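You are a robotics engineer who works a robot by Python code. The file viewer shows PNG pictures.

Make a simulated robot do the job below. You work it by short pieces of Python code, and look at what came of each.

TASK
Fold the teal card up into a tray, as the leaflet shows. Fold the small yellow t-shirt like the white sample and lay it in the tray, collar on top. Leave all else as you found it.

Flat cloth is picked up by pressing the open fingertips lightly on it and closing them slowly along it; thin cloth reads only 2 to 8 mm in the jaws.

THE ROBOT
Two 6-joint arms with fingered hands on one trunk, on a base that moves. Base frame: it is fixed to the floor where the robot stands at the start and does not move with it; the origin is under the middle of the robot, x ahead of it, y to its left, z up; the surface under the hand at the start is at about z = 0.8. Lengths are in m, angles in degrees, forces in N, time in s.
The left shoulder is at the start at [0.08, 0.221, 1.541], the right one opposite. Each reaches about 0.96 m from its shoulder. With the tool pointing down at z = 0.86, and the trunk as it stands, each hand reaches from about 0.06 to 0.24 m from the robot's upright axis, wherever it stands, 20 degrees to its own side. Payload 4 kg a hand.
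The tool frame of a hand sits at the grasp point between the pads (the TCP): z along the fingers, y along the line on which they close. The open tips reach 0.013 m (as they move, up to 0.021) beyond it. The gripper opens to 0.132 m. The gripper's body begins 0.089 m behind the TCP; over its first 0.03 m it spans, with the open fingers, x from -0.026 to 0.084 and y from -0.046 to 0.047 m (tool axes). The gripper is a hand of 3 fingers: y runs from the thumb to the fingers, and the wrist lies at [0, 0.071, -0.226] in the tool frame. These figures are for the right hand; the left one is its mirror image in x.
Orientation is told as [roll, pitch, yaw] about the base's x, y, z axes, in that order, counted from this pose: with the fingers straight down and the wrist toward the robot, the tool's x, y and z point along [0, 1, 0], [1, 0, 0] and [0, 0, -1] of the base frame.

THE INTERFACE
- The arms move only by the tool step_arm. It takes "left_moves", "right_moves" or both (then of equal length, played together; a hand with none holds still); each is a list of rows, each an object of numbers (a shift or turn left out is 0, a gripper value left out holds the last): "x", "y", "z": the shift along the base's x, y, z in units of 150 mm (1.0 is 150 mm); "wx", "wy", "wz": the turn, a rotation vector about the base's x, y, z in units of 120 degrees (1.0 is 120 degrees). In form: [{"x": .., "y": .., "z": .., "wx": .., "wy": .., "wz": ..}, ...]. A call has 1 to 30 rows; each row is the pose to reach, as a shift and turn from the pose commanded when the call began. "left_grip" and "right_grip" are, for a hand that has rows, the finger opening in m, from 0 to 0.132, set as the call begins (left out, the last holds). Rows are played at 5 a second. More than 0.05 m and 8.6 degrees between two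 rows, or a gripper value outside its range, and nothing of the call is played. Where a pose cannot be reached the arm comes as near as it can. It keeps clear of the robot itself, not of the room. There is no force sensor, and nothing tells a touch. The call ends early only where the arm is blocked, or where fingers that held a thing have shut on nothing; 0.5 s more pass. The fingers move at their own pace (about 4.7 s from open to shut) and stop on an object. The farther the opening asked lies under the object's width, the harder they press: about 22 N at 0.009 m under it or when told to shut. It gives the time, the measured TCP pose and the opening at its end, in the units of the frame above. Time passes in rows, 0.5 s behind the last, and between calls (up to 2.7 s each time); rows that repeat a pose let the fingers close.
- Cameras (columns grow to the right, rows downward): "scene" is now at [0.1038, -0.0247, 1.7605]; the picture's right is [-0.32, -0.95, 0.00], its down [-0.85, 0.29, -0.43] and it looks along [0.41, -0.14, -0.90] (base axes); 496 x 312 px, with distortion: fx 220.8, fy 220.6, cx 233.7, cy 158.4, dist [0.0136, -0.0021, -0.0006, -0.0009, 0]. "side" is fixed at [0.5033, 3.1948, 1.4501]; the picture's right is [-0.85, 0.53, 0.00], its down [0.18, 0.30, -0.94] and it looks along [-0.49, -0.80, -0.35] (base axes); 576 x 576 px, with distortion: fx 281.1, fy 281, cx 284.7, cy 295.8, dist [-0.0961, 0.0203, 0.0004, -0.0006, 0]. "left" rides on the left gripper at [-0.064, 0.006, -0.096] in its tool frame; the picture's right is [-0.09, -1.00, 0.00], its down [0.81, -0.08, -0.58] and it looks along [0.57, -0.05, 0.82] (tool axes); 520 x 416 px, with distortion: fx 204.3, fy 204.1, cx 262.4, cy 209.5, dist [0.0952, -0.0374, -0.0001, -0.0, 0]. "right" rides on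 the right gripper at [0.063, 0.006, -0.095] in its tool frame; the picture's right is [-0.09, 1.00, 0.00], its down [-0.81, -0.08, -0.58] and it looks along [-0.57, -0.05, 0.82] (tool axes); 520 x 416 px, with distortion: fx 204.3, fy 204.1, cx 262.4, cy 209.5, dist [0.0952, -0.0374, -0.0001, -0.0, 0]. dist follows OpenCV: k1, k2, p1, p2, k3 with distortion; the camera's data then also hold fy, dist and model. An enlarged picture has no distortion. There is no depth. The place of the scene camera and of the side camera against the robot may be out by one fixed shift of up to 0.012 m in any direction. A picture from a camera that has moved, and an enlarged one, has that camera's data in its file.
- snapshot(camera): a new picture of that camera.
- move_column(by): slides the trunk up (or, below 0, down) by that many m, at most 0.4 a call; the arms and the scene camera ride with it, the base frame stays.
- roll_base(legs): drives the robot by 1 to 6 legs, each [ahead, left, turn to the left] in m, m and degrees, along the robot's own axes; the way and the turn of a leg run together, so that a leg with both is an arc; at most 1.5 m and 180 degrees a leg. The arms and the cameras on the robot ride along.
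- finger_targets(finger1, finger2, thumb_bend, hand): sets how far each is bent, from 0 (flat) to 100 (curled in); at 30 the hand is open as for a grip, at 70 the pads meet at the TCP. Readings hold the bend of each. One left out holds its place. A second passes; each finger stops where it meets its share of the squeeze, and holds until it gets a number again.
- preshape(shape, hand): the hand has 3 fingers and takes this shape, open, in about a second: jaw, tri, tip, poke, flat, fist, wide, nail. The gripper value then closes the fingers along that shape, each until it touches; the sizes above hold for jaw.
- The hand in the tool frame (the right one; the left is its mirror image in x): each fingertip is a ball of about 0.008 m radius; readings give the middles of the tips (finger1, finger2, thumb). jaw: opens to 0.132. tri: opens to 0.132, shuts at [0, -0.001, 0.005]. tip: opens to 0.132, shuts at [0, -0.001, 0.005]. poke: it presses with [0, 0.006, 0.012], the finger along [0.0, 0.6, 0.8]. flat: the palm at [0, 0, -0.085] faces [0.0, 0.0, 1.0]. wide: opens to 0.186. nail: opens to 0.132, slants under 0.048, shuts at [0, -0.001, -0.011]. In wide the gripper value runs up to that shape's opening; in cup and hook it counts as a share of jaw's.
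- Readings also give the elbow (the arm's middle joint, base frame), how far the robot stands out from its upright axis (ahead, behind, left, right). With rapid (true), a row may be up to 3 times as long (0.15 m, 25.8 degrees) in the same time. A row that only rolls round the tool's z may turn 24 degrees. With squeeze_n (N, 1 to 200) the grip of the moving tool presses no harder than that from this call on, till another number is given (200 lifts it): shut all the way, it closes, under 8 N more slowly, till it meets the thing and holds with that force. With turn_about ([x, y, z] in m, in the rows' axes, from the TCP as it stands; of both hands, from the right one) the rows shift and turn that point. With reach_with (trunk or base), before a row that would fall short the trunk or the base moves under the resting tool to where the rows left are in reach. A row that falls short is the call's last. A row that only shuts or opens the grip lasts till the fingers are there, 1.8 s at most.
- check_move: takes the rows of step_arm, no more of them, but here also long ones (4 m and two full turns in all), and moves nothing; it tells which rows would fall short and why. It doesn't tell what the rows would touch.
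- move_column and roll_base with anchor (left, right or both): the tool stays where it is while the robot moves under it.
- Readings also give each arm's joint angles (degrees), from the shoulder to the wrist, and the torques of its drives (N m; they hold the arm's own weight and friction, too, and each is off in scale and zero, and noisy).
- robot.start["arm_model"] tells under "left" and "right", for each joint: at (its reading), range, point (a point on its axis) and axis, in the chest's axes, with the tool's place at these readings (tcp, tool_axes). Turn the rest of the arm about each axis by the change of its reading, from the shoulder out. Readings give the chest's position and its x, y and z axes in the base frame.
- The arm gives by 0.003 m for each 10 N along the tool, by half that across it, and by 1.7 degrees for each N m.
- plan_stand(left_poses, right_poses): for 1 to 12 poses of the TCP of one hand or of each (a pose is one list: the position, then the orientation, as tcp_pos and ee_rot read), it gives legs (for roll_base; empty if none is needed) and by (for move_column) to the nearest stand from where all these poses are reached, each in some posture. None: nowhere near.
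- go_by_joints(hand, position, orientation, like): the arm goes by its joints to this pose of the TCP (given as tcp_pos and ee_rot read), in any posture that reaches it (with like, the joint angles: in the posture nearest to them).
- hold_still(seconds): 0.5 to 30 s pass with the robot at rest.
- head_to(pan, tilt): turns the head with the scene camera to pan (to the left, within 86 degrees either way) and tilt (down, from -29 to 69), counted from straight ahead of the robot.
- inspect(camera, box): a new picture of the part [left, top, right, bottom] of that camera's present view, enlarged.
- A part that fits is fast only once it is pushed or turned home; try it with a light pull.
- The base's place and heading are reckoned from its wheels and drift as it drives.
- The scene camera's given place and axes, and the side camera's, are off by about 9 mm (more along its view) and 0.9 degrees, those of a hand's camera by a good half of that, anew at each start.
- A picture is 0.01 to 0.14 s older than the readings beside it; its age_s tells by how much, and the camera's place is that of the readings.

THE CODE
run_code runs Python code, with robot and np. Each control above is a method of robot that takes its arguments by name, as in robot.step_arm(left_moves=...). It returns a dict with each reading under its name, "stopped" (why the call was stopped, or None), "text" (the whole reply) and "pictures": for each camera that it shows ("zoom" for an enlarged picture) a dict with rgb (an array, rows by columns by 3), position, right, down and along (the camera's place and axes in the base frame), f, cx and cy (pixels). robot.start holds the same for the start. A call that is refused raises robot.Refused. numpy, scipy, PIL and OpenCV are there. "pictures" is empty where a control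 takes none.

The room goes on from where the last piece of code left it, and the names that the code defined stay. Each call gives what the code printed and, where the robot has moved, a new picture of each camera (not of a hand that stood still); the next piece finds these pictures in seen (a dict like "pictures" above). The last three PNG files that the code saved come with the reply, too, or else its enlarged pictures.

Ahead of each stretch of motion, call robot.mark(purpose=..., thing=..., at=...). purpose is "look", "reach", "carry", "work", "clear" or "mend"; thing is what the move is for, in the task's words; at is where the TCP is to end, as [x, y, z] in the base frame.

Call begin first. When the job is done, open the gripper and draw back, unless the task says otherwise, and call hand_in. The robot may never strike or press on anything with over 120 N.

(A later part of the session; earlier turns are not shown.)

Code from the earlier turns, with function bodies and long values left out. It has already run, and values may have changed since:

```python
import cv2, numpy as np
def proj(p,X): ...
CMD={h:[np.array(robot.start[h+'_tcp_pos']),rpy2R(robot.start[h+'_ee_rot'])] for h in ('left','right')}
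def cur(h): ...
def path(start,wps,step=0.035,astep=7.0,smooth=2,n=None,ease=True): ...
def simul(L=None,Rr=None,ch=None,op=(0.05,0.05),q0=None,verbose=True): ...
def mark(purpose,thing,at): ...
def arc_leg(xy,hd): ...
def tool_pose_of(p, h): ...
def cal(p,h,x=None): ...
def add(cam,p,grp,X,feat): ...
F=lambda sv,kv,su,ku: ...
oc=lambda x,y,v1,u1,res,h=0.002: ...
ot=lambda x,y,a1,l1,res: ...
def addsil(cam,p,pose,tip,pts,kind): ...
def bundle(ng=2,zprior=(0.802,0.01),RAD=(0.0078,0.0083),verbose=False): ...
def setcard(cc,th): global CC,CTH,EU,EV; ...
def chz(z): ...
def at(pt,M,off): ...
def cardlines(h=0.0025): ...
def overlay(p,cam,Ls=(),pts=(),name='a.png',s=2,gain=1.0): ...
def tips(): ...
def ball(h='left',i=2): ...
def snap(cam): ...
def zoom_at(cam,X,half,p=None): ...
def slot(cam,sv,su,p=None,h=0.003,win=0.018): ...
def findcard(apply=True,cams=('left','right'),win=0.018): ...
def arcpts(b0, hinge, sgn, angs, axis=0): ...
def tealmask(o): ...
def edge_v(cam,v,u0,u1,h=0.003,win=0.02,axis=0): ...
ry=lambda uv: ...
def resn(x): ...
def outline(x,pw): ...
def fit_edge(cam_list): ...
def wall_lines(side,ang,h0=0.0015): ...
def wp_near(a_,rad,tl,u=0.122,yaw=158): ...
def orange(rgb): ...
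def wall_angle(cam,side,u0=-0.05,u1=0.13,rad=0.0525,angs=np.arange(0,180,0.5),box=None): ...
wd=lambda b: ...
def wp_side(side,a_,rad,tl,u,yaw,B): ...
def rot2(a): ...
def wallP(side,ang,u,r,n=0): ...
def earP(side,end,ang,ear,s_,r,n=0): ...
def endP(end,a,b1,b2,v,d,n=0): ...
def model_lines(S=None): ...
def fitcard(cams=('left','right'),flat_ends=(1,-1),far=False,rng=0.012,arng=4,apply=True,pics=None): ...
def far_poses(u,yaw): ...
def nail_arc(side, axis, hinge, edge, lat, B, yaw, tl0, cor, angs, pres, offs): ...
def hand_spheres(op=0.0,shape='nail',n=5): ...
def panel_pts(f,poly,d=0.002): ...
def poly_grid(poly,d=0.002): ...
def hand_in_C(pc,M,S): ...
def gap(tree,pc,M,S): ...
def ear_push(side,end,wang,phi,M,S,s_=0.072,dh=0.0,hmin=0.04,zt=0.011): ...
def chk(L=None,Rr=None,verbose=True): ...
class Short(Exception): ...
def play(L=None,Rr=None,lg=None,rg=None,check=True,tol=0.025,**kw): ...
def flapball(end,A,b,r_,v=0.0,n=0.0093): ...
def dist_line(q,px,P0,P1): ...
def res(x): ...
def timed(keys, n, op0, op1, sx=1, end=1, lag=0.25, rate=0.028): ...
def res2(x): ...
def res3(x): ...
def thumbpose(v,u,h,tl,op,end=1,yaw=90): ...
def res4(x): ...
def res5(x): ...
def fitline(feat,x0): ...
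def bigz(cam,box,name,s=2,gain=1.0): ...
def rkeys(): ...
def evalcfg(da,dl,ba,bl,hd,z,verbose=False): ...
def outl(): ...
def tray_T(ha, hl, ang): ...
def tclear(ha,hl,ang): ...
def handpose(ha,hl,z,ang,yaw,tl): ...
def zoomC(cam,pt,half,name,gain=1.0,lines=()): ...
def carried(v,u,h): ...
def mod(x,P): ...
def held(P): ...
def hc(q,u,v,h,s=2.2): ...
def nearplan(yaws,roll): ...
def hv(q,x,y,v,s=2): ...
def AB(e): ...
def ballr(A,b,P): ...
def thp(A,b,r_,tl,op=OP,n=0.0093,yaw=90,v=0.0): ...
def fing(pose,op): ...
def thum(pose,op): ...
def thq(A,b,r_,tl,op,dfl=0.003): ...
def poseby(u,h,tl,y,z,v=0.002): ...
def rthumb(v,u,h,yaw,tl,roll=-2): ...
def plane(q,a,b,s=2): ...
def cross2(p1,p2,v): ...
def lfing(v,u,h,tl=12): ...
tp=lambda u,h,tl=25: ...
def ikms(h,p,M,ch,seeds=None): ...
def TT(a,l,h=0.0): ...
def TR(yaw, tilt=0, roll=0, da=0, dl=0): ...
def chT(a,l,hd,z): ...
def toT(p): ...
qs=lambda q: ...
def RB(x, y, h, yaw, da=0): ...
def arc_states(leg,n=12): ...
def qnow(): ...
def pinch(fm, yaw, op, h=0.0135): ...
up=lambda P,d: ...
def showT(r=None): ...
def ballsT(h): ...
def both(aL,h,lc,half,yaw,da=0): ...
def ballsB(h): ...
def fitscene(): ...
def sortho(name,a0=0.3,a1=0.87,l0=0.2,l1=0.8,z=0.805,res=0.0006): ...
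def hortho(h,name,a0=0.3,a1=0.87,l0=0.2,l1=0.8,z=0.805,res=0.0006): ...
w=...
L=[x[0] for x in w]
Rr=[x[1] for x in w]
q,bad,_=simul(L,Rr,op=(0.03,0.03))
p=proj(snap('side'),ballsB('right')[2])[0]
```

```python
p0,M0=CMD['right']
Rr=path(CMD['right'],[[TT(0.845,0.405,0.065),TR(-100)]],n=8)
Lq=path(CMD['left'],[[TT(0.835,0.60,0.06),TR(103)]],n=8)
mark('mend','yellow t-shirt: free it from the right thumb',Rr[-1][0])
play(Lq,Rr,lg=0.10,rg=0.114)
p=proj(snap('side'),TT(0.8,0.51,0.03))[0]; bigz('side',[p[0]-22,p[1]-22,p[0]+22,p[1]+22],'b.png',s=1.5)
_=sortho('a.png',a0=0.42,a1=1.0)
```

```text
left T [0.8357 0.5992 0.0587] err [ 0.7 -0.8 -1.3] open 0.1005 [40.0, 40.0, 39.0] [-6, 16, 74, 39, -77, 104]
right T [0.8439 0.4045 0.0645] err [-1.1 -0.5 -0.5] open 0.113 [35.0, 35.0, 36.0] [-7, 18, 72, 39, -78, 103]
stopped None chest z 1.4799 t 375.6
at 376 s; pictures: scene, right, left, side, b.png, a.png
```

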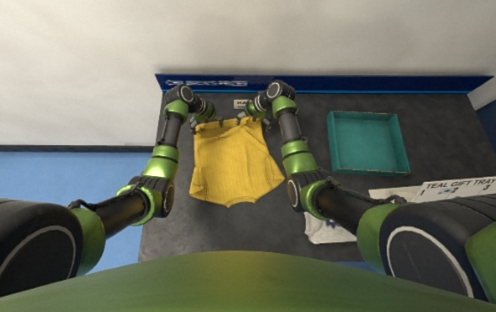

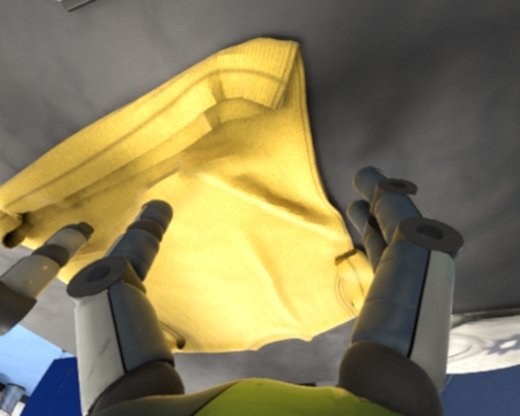

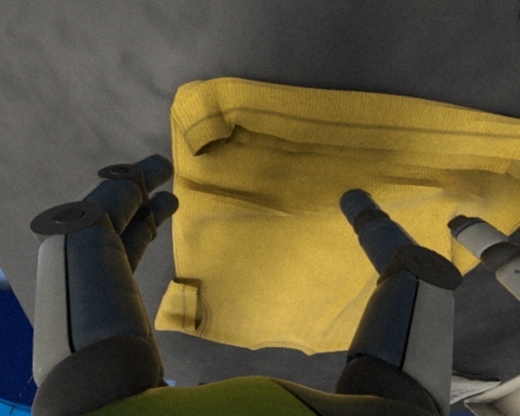

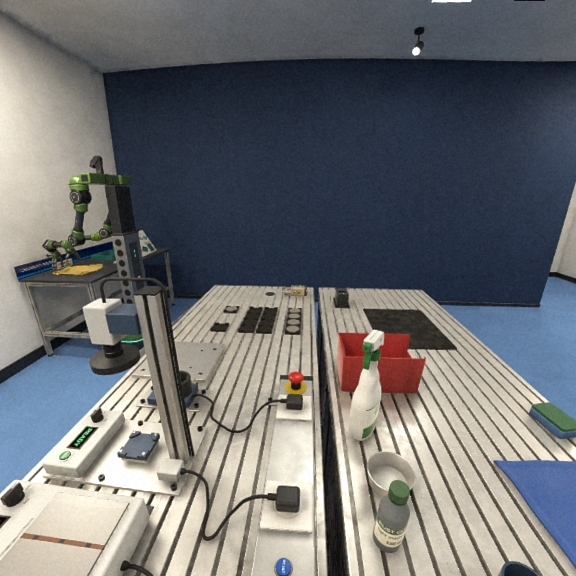

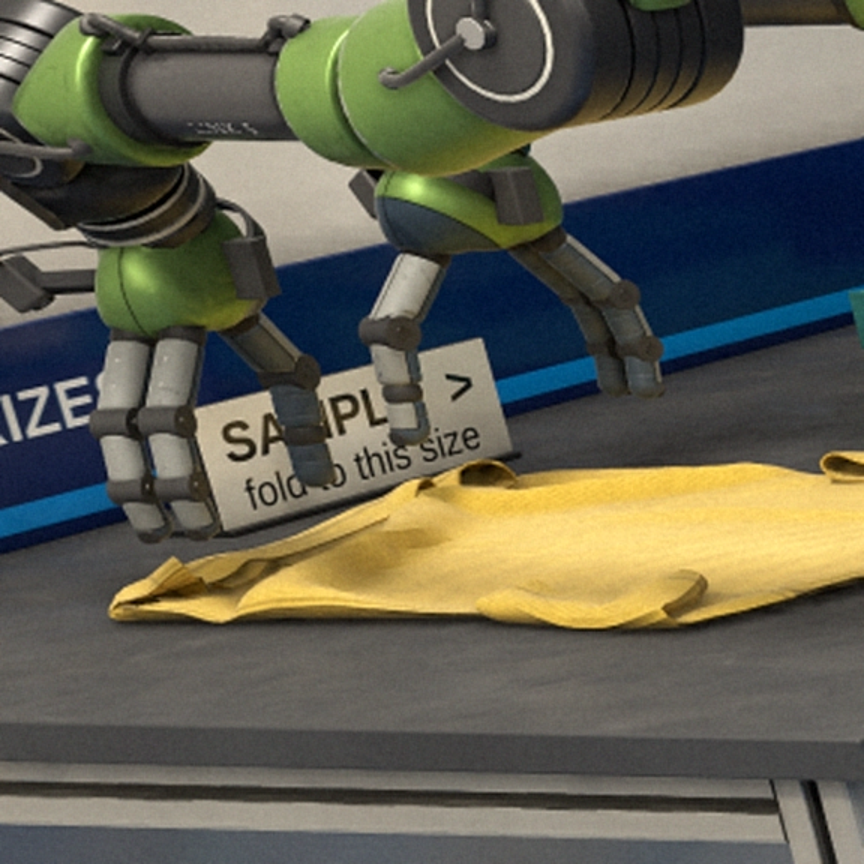

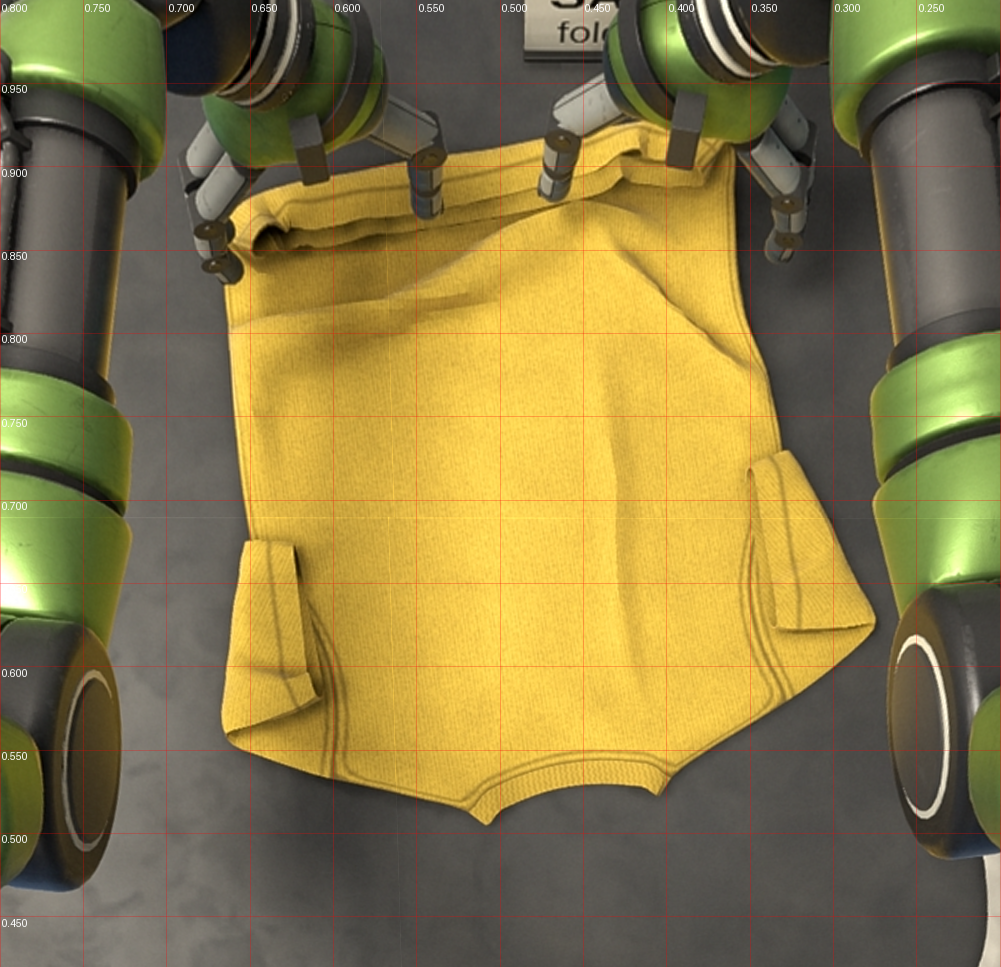

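```python
OW=0.122
stop=[TT(0.843,0.525,0.019),TR(99,tilt=-0.6)]
pull0=[TT(0.541,0.460,0.0140),TR(-82.5,tilt=-0.6)]
Rr=path(CMD['right'],[[TT(0.70,0.42,0.085),TR(-90)],up(pull0,0.04),up(pull0,0.008)],step=0.04)+[pull0]
L=path(CMD['left'],[[TT(0.835,0.59,0.06),TR(101)],up(stop,0.04),up(stop,0.005)],n=len(Rr)-1)+[stop]
q,bad,_=simul(L,Rr,op=(OW,OW))
for aend in (0.375,0.39,0.41):
    R2=path(pull0,[[TT(aend,0.505,0.0140),TR(-91,tilt=-0.6)]],step=0.016)
    q2,bad2,_=simul([stop]*len(R2),R2,op=(OW,OW),q0=q); print(chk(L+[stop]*len(R2),Rr+R2))
```

```text
n 12 bad [] {'l-leaf': (0.636, 't', 7), 'l-board': (0.129, 'cam', 9), 'r-leaf': (0.329, 'elb', 1), 'r-board': (0.155, 'cam', 0), 'arms': (0.029, 't2/t2', 0)} maxjump {'left': 2, 'right': 6} end q {'left': array([-14.,  22.,  56.,  39., -67., 101.]), 'right': array([-29., -21., 104.,  39., -71., 103.])}
n 13 bad [] {'l-leaf': (0.639, 'wrist', 0), 'l-board': (0.129, 'cam', 0), 'r-leaf': (0.254, 'upper', 12), 'r-board': (0.438, 'cam', 0), 'arms': (0.148, 'elb/wrist', 0)} maxjump {'left': 0, 'right': 7} end q {'left': array([-14.,  22.,  56.,  39., -67., 101.]), 'right': array([-78., -32., 111.,  10., -41., 164.])}
check: ok
True
n 12 bad [] {'l-leaf': (0.639, 'wrist', 0), 'l-board': (0.129, 'cam', 0), 'r-leaf': (0.266, 'upper', 11), 'r-board': (0.438, 'cam', 0), 'arms': (0.148, 'elb/wrist', 0)} maxjump {'left': 0, 'right': 6} end q {'left': array([-14.,  22.,  56.,  39., -67., 101.]), 'right': array([-73., -31., 111.,  15., -42., 157.])}
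check: ok
True
n 11 bad [] {'l-leaf': (0.639, 'wrist', 0), 'l-board': (0.129, 'cam', 0), 'r-leaf': (0.282, 'upper', 10), 'r-board': (0.438, 'cam', 0), 'arms': (0.147, 'elb/wrist', 0)} maxjump {'left': 0, 'right': 6} end q {'left': array([-14.,  22.,  56.,  39., -67., 101.]), 'right': array([-67., -30., 110.,  20., -44., 148.])}
check: ok
True
at 376 s; pictures: scene, side
```

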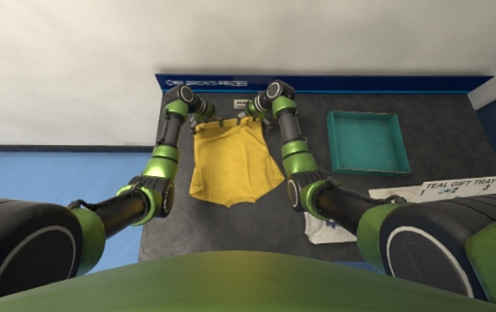

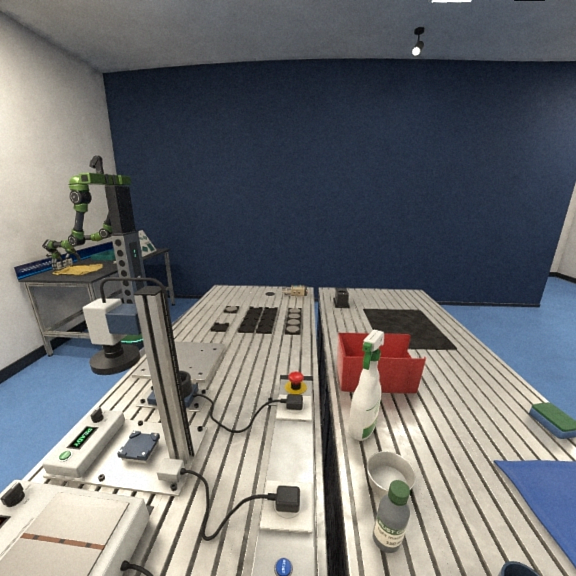

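```python
mark('mend','yellow t-shirt: pull it back and unroll the hem',pull0[0])
play(L,Rr,lg=OW,rg=OW); print(ballsT('left'),ballsT('right'))
bigz('left',[110,100,410,300],'a.png',s=1.6,gain=1.4); bigz('right',[110,100,410,300],'b.png',s=1.6,gain=1.0)
```

```text
left T [0.8433 0.5244 0.018 ] err [ 0.3 -0.6 -1. ] open 0.1222 [33.0, 33.0, 33.0] [-14, 22, 57, 39, -67, 101]
right T [0.5399 0.4588 0.0148] err [-1.1 -1.2  0.8] open 0.1216 [33.0, 33.0, 33.0] [-30, -21, 105, 38, -71, 103]
stopped None chest z 1.48 t 378.6
[[0.8442 0.595  0.0142]
 [0.8207 0.5916 0.0143]
 [0.8536 0.4545 0.0133]] [[0.5612 0.3914 0.0104]
 [0.5375 0.3892 0.011 ]
 [0.5306 0.5293 0.0096]]
at 379 s; pictures: scene, right, left, side, a.png, b.png
```

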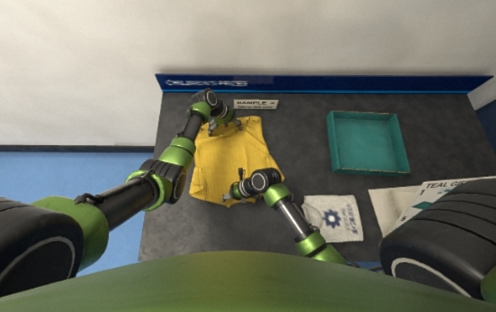

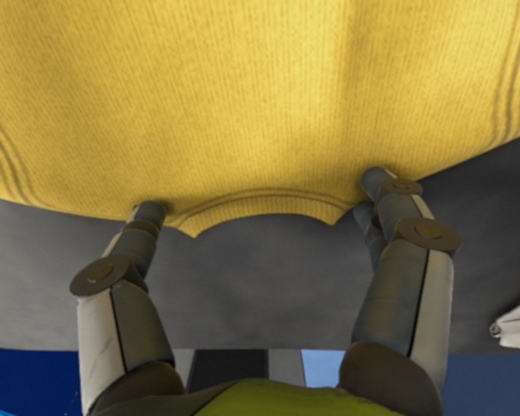

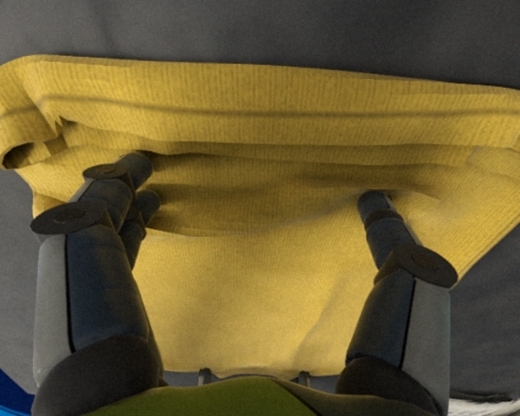

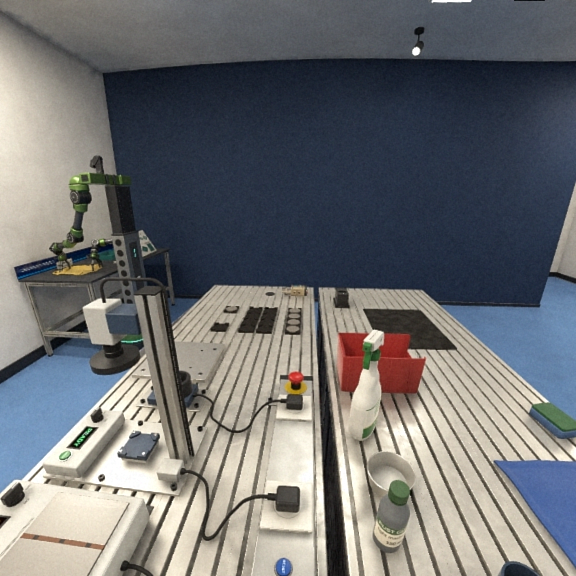

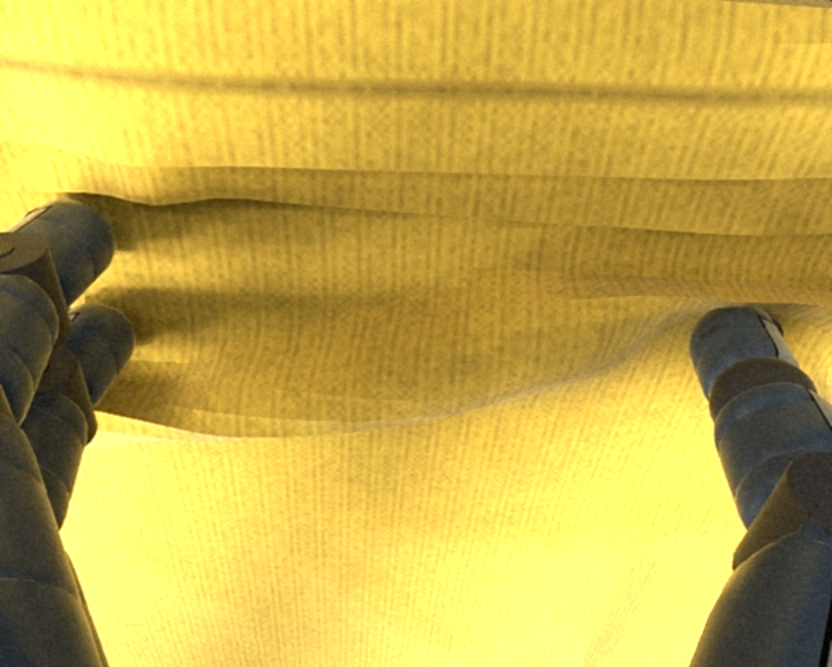

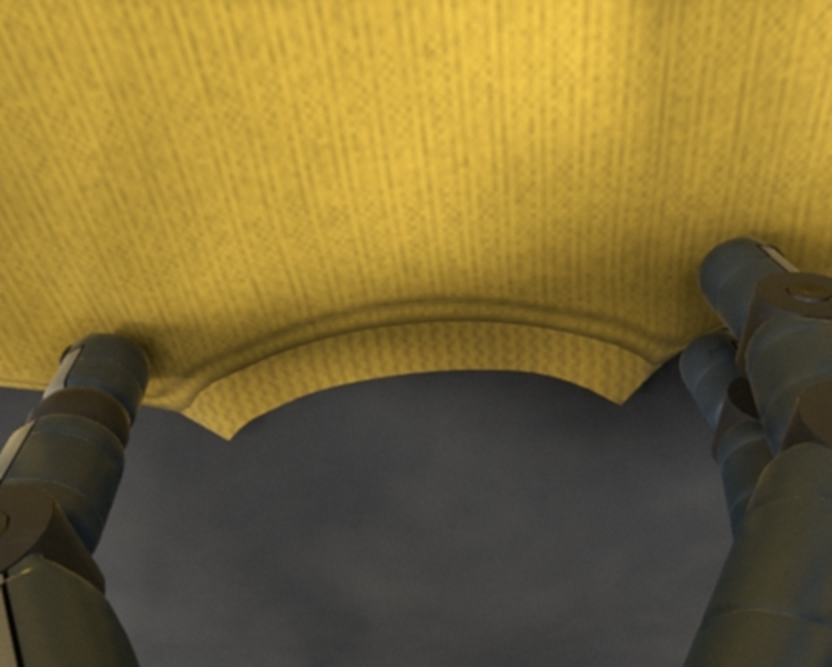

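```python
pa=[TT(0.541,0.460,0.0122),TR(-82.5,tilt=-0.2)]
pend=[TT(0.385,0.505,0.0122),TR(-91,tilt=-0.2)]
Rall=[pa]+path(pa,[pend],n=12,ease=False)
st=[stop[0]-[0,0,0.0005],stop[1]]
play([st]*7,Rall[:7])
bigz('left',[60,40,460,300],'a.png',s=1.8,gain=1.3)
p=proj(snap('side'),TT(0.8,0.51,0.03))[0]; bigz('side',[p[0]-18,p[1]-18,p[0]+18,p[1]+18],'b.png',s=1.5)
_=sortho('c.png',a0=0.38,a1=0.96)
```

```text
left T [0.8434 0.524  0.0174] err [ 0.4 -1.  -1.1] open 0.1222 [33.0, 33.0, 33.0] [-14, 22, 56, 39, -67, 101]
right T [0.4629 0.4817 0.0142] err [-0.1 -0.8  2. ] open 0.1216 [33.0, 33.0, 34.0] [-48, -29, 109, 34, -55, 121]
stopped None chest z 1.48 t 380.8
at 381 s; pictures: scene, right, side, a.png, b.png, c.png
```

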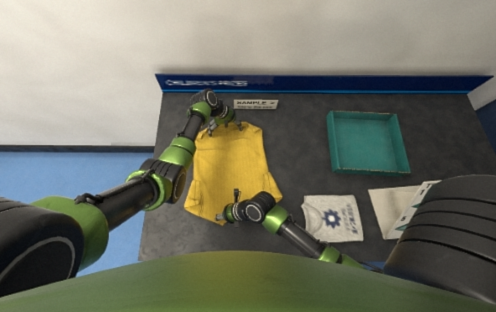

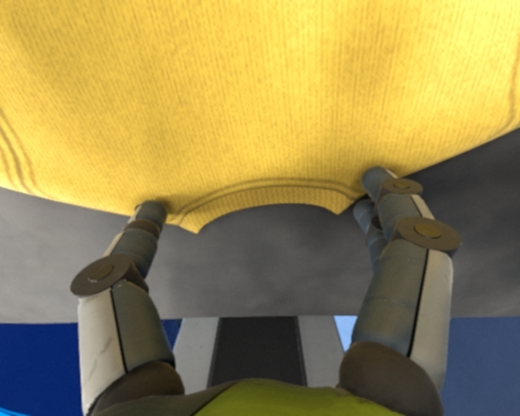

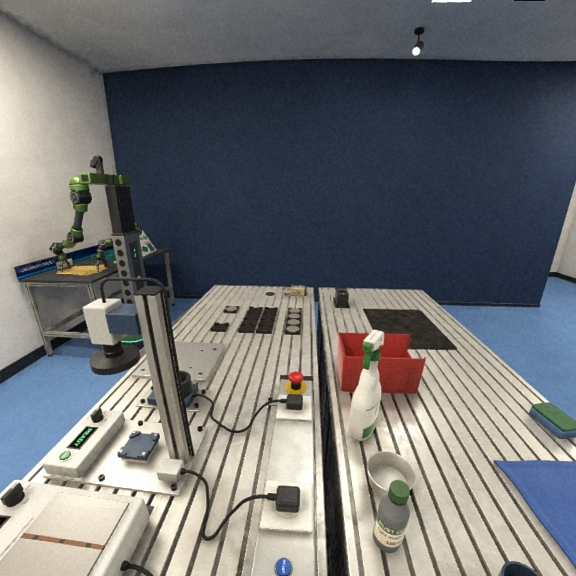

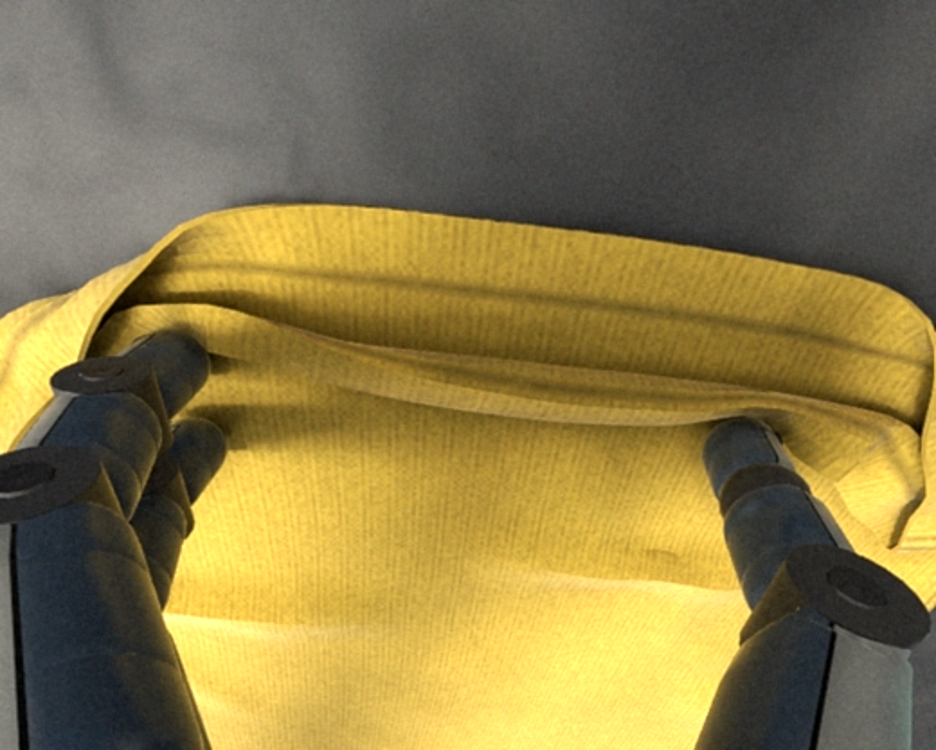

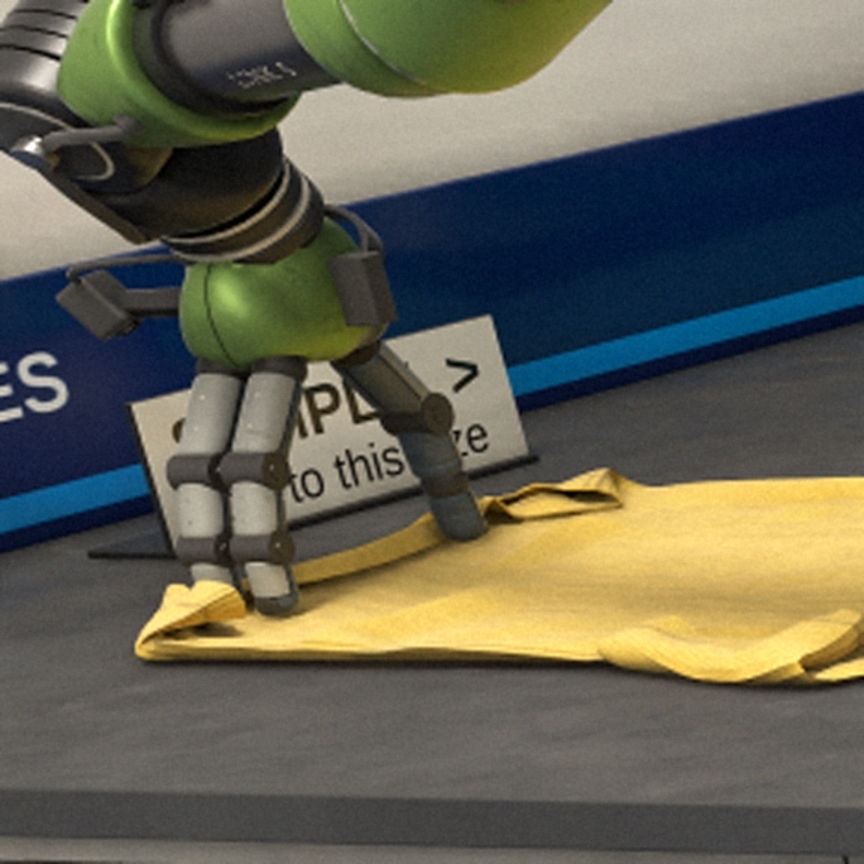

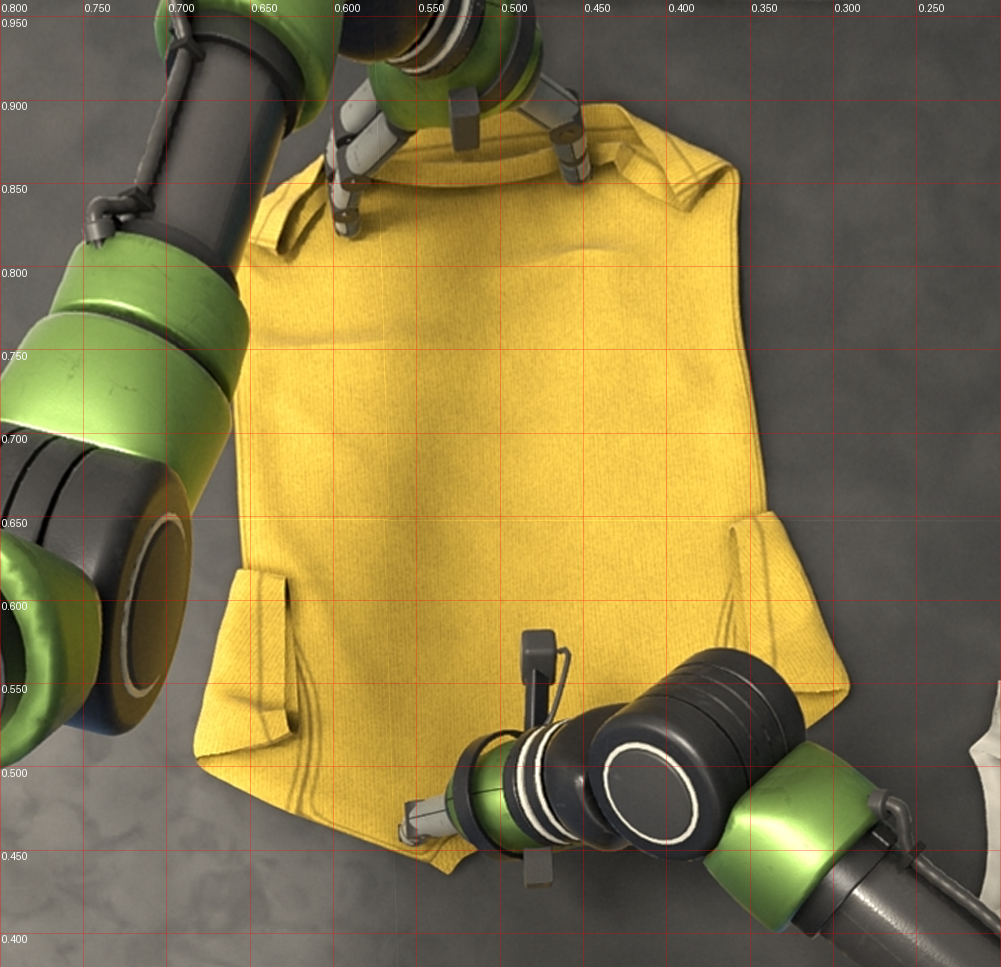

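```python
pend=[TT(0.38,0.505,0.0122),TR(-93,tilt=-0.2)]
R2=path(CMD['right'],[pend],n=6,ease=False)
play([st]*6,R2)
bigz('left',[20,80,500,400],'a.png',s=1.8,gain=1.3)
p=proj(snap('side'),TT(0.77,0.51,0.03))[0]; bigz('side',[p[0]-18,p[1]-18,p[0]+18,p[1]+18],'b.png',s=1.5)
_=sortho('c.png',a0=0.32,a1=0.90)
```

```text
left T [0.8434 0.5239 0.0173] err [ 0.4 -1.1 -1.2] open 0.1222 [33.0, 33.0, 33.0] [-14, 22, 57, 39, -67, 101]
right T [0.3796 0.5045 0.0145] err [-0.4 -0.5  2.3] open 0.1219 [33.0, 33.0, 33.0] [-79, -32, 111, 8, -40, 167]
stopped None chest z 1.4799 t 383.1
at 383 s; pictures: scene, right, side, a.png, b.png, c.png
```

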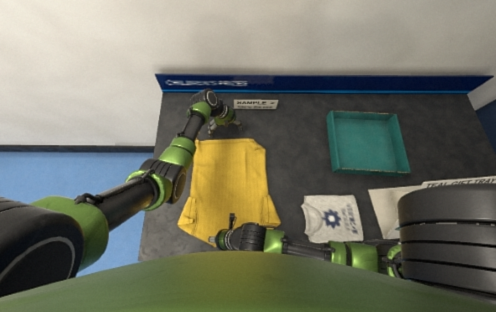

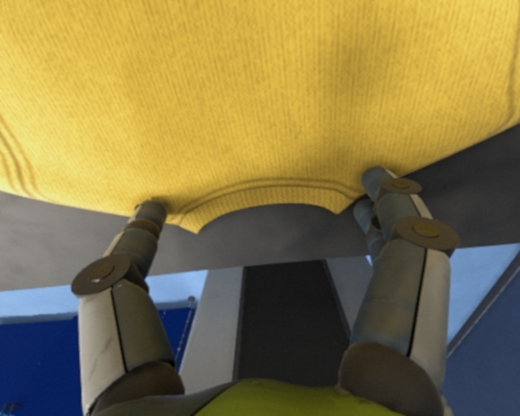

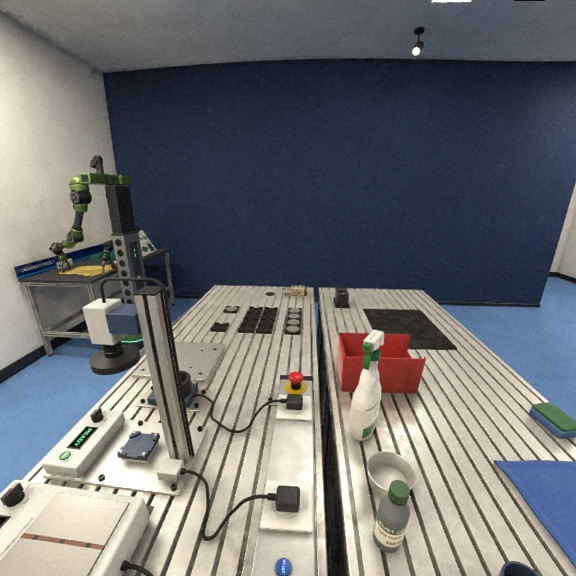

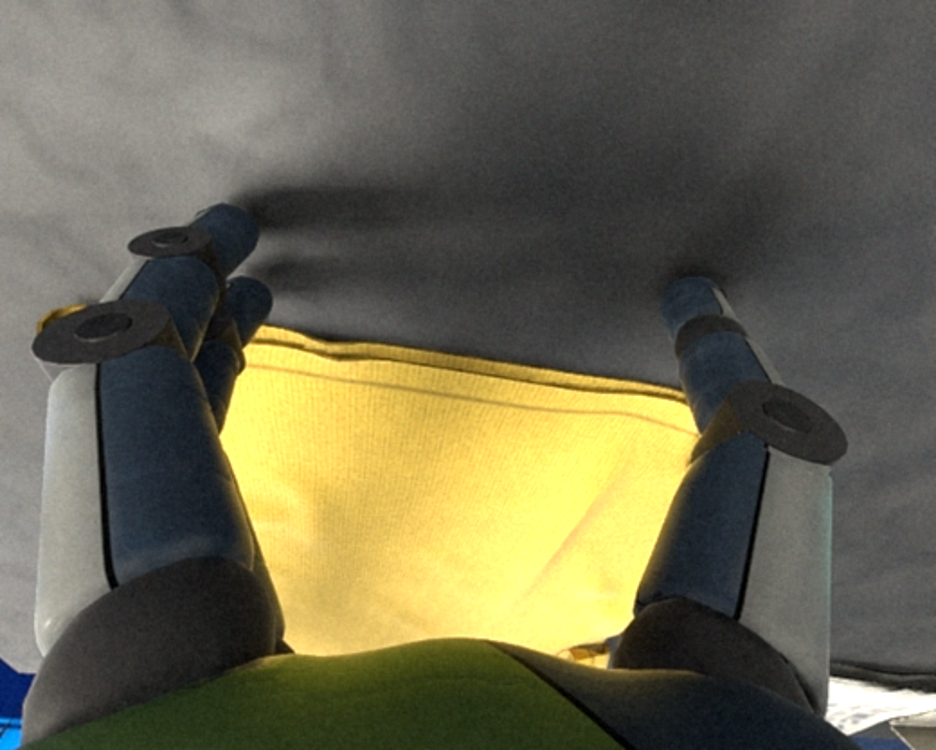

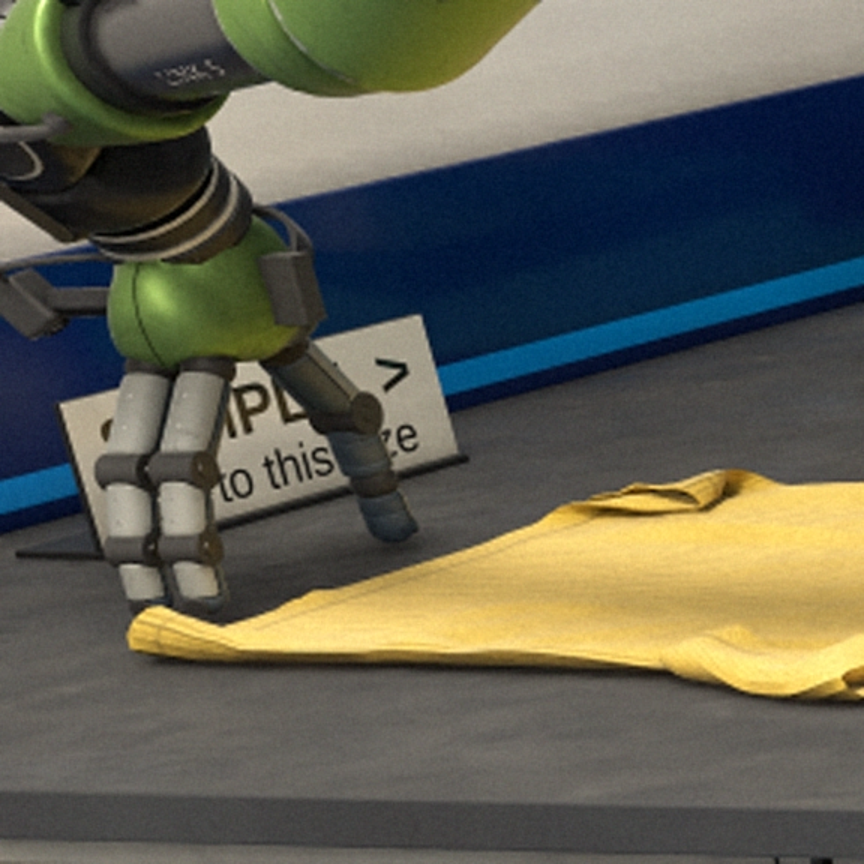

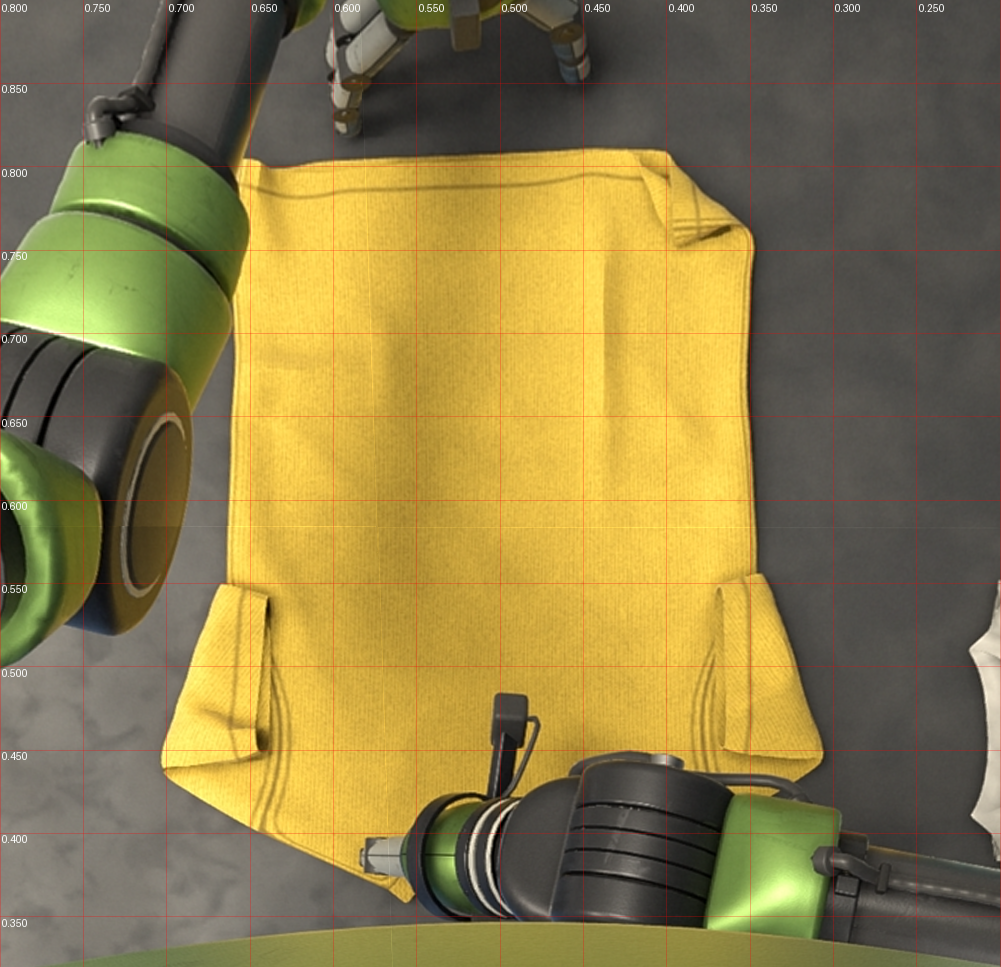

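```python
_=sortho('a.png',a0=0.33,a1=0.6,l0=-0.06,l1=0.26,z=0.815,res=0.0004)
def thumbat(a,l,hb,yaw,op,tilt=0,hand='left'):
    # pose with the thumb ball's bottom at height hb
    return at(TT(a,l,hb+0.008),TR(yaw,tilt=tilt),np.array([0,-(op/2+0.009),0.0043]))
S=[thumbat(0.83,0.45,0.03,105,OW),thumbat(0.75,0.43,0.04,112,OW,-3),thumbat(0.730,0.420,0.012,115,OW,-4)]
L=path(CMD['left'],S,step=0.035)
for t in np.linspace(0,1,7): L.append(thumbat(0.736+0.066*t,0.412-0.066*t,0.0062+0.001*t,115,OW,-4))
q,bad,_=simul(L,None,op=(OW,OW)); print(chk(L))
bigz('scene',[235,130,275,162],'b.png',s=1.5)
```

```text
n 13 bad [] {'l-leaf': (0.501, 'wrist', 12), 'l-board': (0.147, 'cam', 0), 'arms': (0.106, 'elb/wrist', 6)} maxjump {'left': 9} end q {'left': array([-32.,  18.,  65.,  23., -54., 138.]), 'right': array([-79., -32., 111.,   8., -40., 167.])}
check: ok
True
at 383 s; pictures: scene, side, a.png, b.png
```

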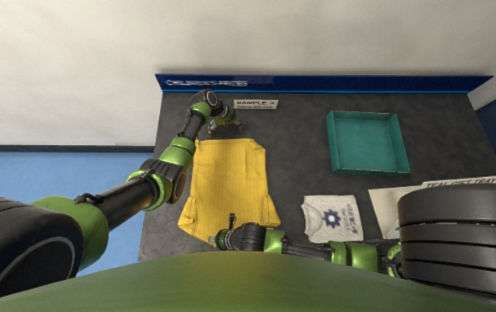

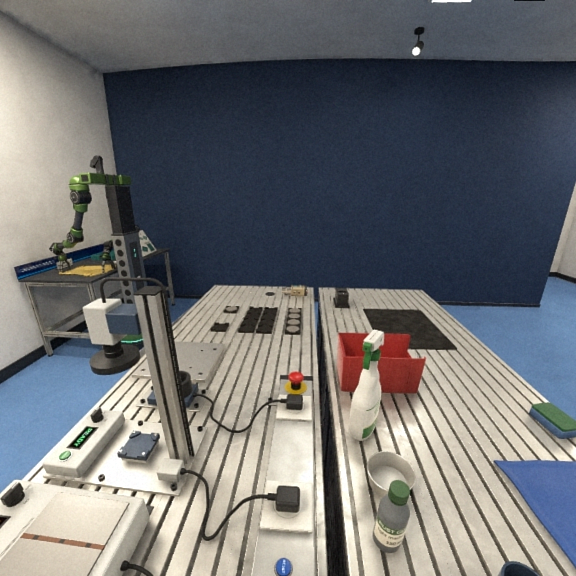

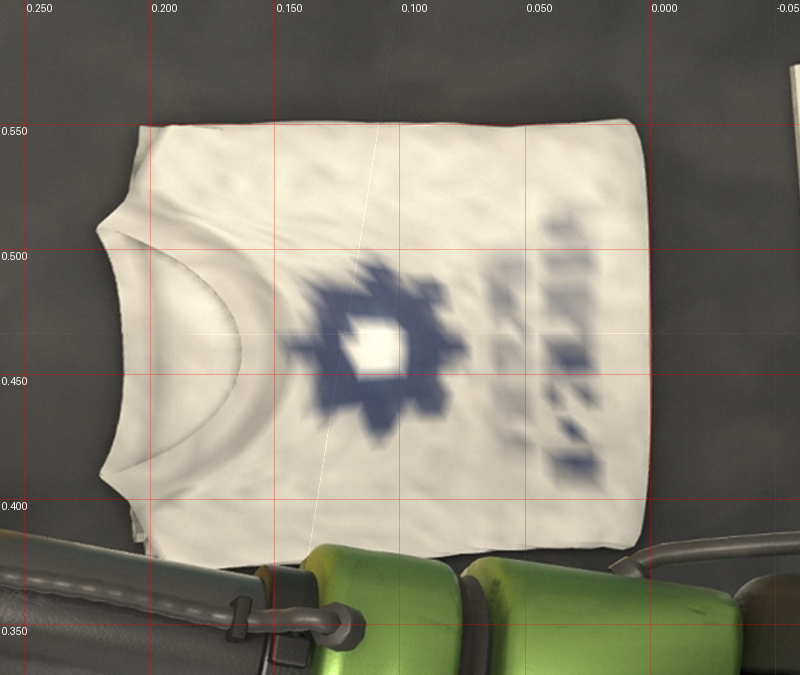

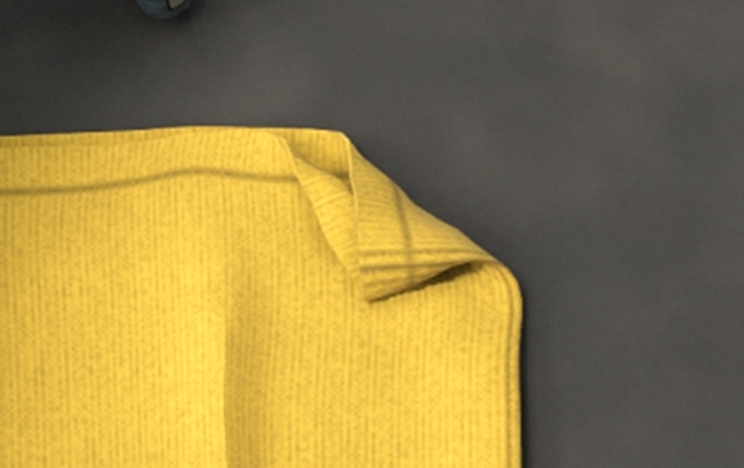

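```python
S=[thumbat(0.83,0.45,0.035,105,OW),thumbat(0.745,0.43,0.04,112,OW,-3),thumbat(0.724,0.418,0.012,115,OW,-4)]
L=path(CMD['left'],S,step=0.035)
for t in np.linspace(0,1,7): L.append(thumbat(0.730+0.072*t,0.411-0.072*t,0.0068+0.001*t,115,OW,-4))
L+= [thumbat(0.812,0.332,0.02,113,OW,-3),thumbat(0.812,0.332,0.04,110,OW,-2)]
mark('work','yellow t-shirt: smooth the hem corner flat',L[-1][0])
play(L)
_=sortho('c.png',a0=0.32,a1=0.90)
bigz('left',[200,60,520,320],'a.png',s=1.6,gain=1.3)
```

```text
left T [0.7883 0.3973 0.0543] err [ 0.2 -0.3 -0.4] open 0.1222 [33.0, 33.0, 33.0] [-31, 19, 68, 26, -59, 133]
right T [0.379  0.504  0.0142] err [-1. -1.  2.] open 0.119 [34.0, 35.0, 33.0] [-79, -32, 111, 8, -40, 167]
stopped None chest z 1.4801 t 387.4
at 387 s; pictures: scene, left, side, c.png, a.png
```

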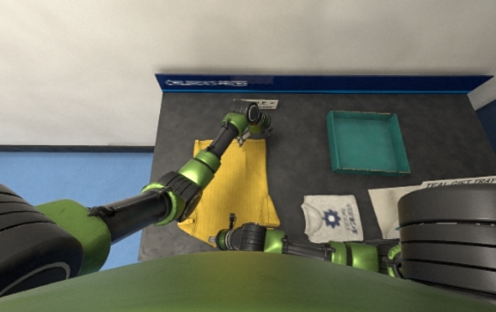

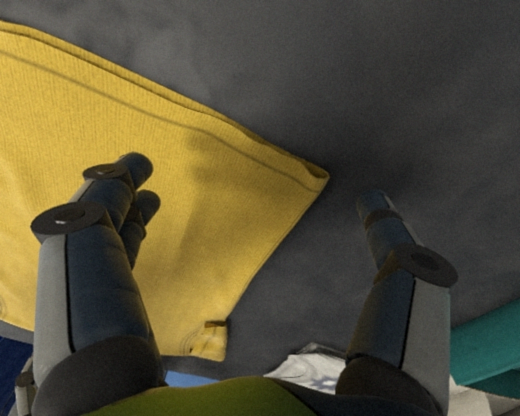

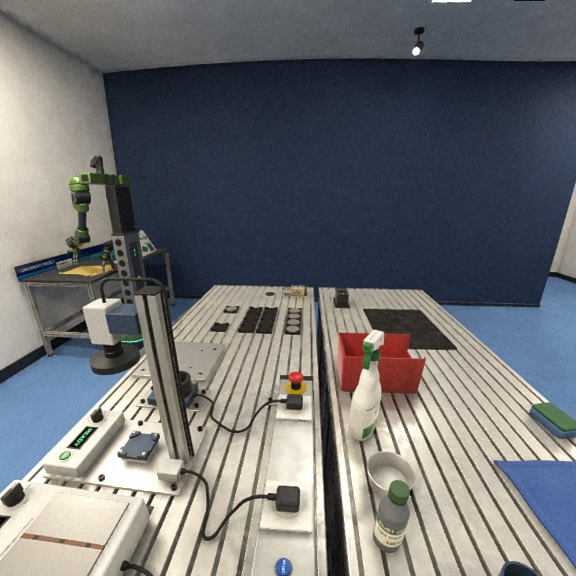

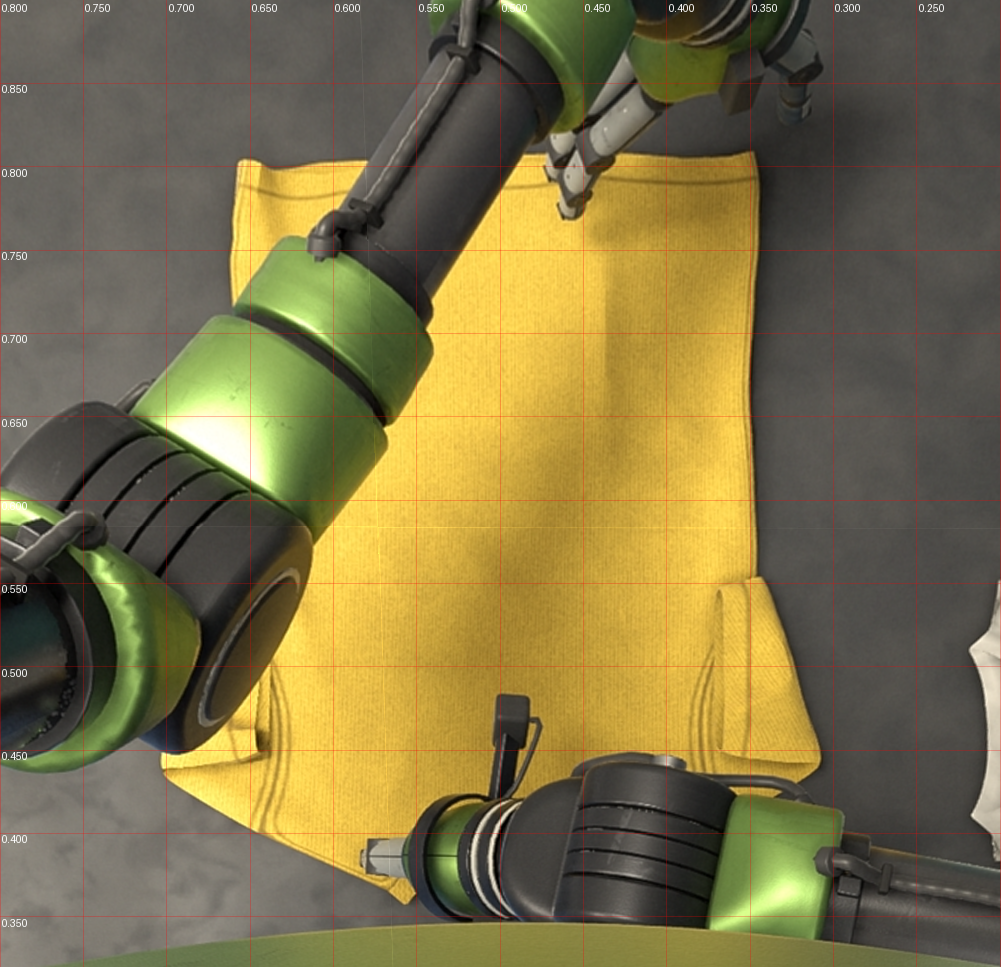

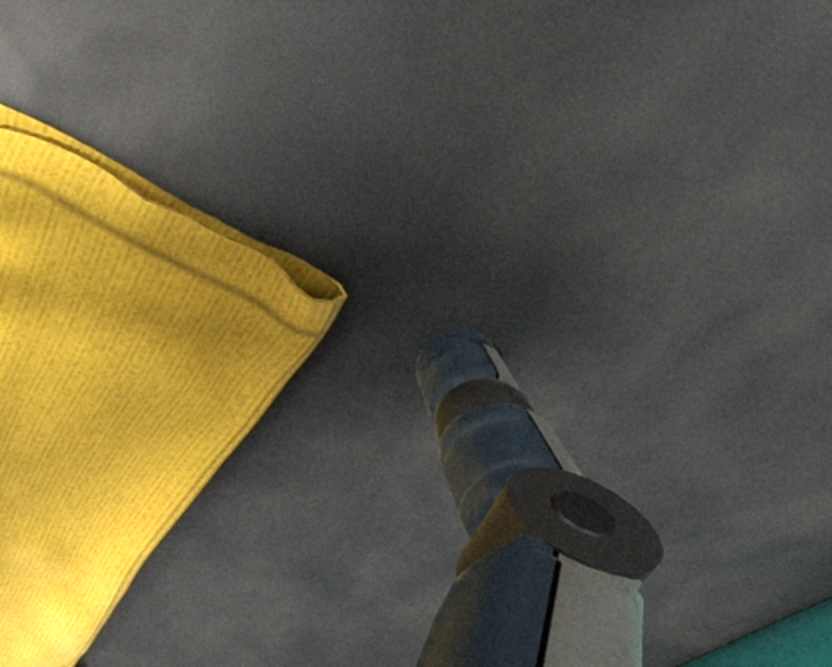

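```python
OH=0.03; OC=0.038
HP=[TT(0.788,0.366,0.0135),TR(92,tilt=-1.2)]
CP=[TT(0.476,0.352,0.0195),TR(-90,tilt=-1.2)]
r0=[cur('right')[0]+[0,0,0.003],CMD['right'][1]]
Rr=[r0]+path(r0,[up(r0,0.06),up(CP,0.07),up(CP,0.035)],step=0.025)
L=path(CMD['left'],[up(HP,0.04),up(HP,0.02)],n=len(Rr))
q,bad,_=simul(L,Rr,op=(OH,OC))
mark('reach','yellow t-shirt: right cuff and hem corner',CP[0])
play(L,Rr[:3]) if False else None
```

```text
n 13 bad [] {'l-leaf': (0.47, 'wrist', 10), 'l-board': (0.183, 'cam', 11), 'r-leaf': (0.254, 'upper', 2), 'r-board': (0.495, 'cam', 12), 'arms': (0.114, 'elb/wrist', 3)} maxjump {'left': 2, 'right': 12} end q {'left': array([-32.,  26.,  53.,  36., -61., 111.]), 'right': array([ -5., -37., 121.,  39., -82.,  90.])}
at 387 s; pictures: none, as the robot has not moved
```

```python
play(L[:3],Rr[:3],lg=OH)
play(L[3:],Rr[3:],rg=OC)
bigz('right',[130,110,390,320],'a.png',s=2,gain=1.0)
_=hortho('right','b.png',0.38,0.62,0.26,0.5,0.81,0.0003)
_=hortho('left','c.png',0.7,0.86,0.28,0.48,0.804,0.0003)
```

```text
left T [0.7883 0.3904 0.0536] err [ 0.2 -0.3 -0.9] open 0.0285 [61.0, 62.0, 61.0] [-32, 20, 66, 29, -60, 129]
right T [0.3782 0.5037 0.0489] err [-0.8 -0.4 -0.8] open 0.1229 [33.0, 33.0, 32.0] [-79, -33, 118, 7, -45, 169]
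stopped None chest z 1.48 t 389.4
left T [0.7882 0.3654 0.0325] err [ 0.2 -0.6 -1. ] open 0.0291 [61.0, 61.0, 61.0] [-33, 26, 54, 36, -61, 112]
right T [0.4759 0.3516 0.0538] err [-0.1 -0.4 -0.7] open 0.0378 [59.0, 58.0, 58.0] [-5, -38, 121, 39, -81, 90]
stopped None chest z 1.4801 t 392.1
at 392 s; pictures: scene, right, left, side, a.png, b.png, c.png
```

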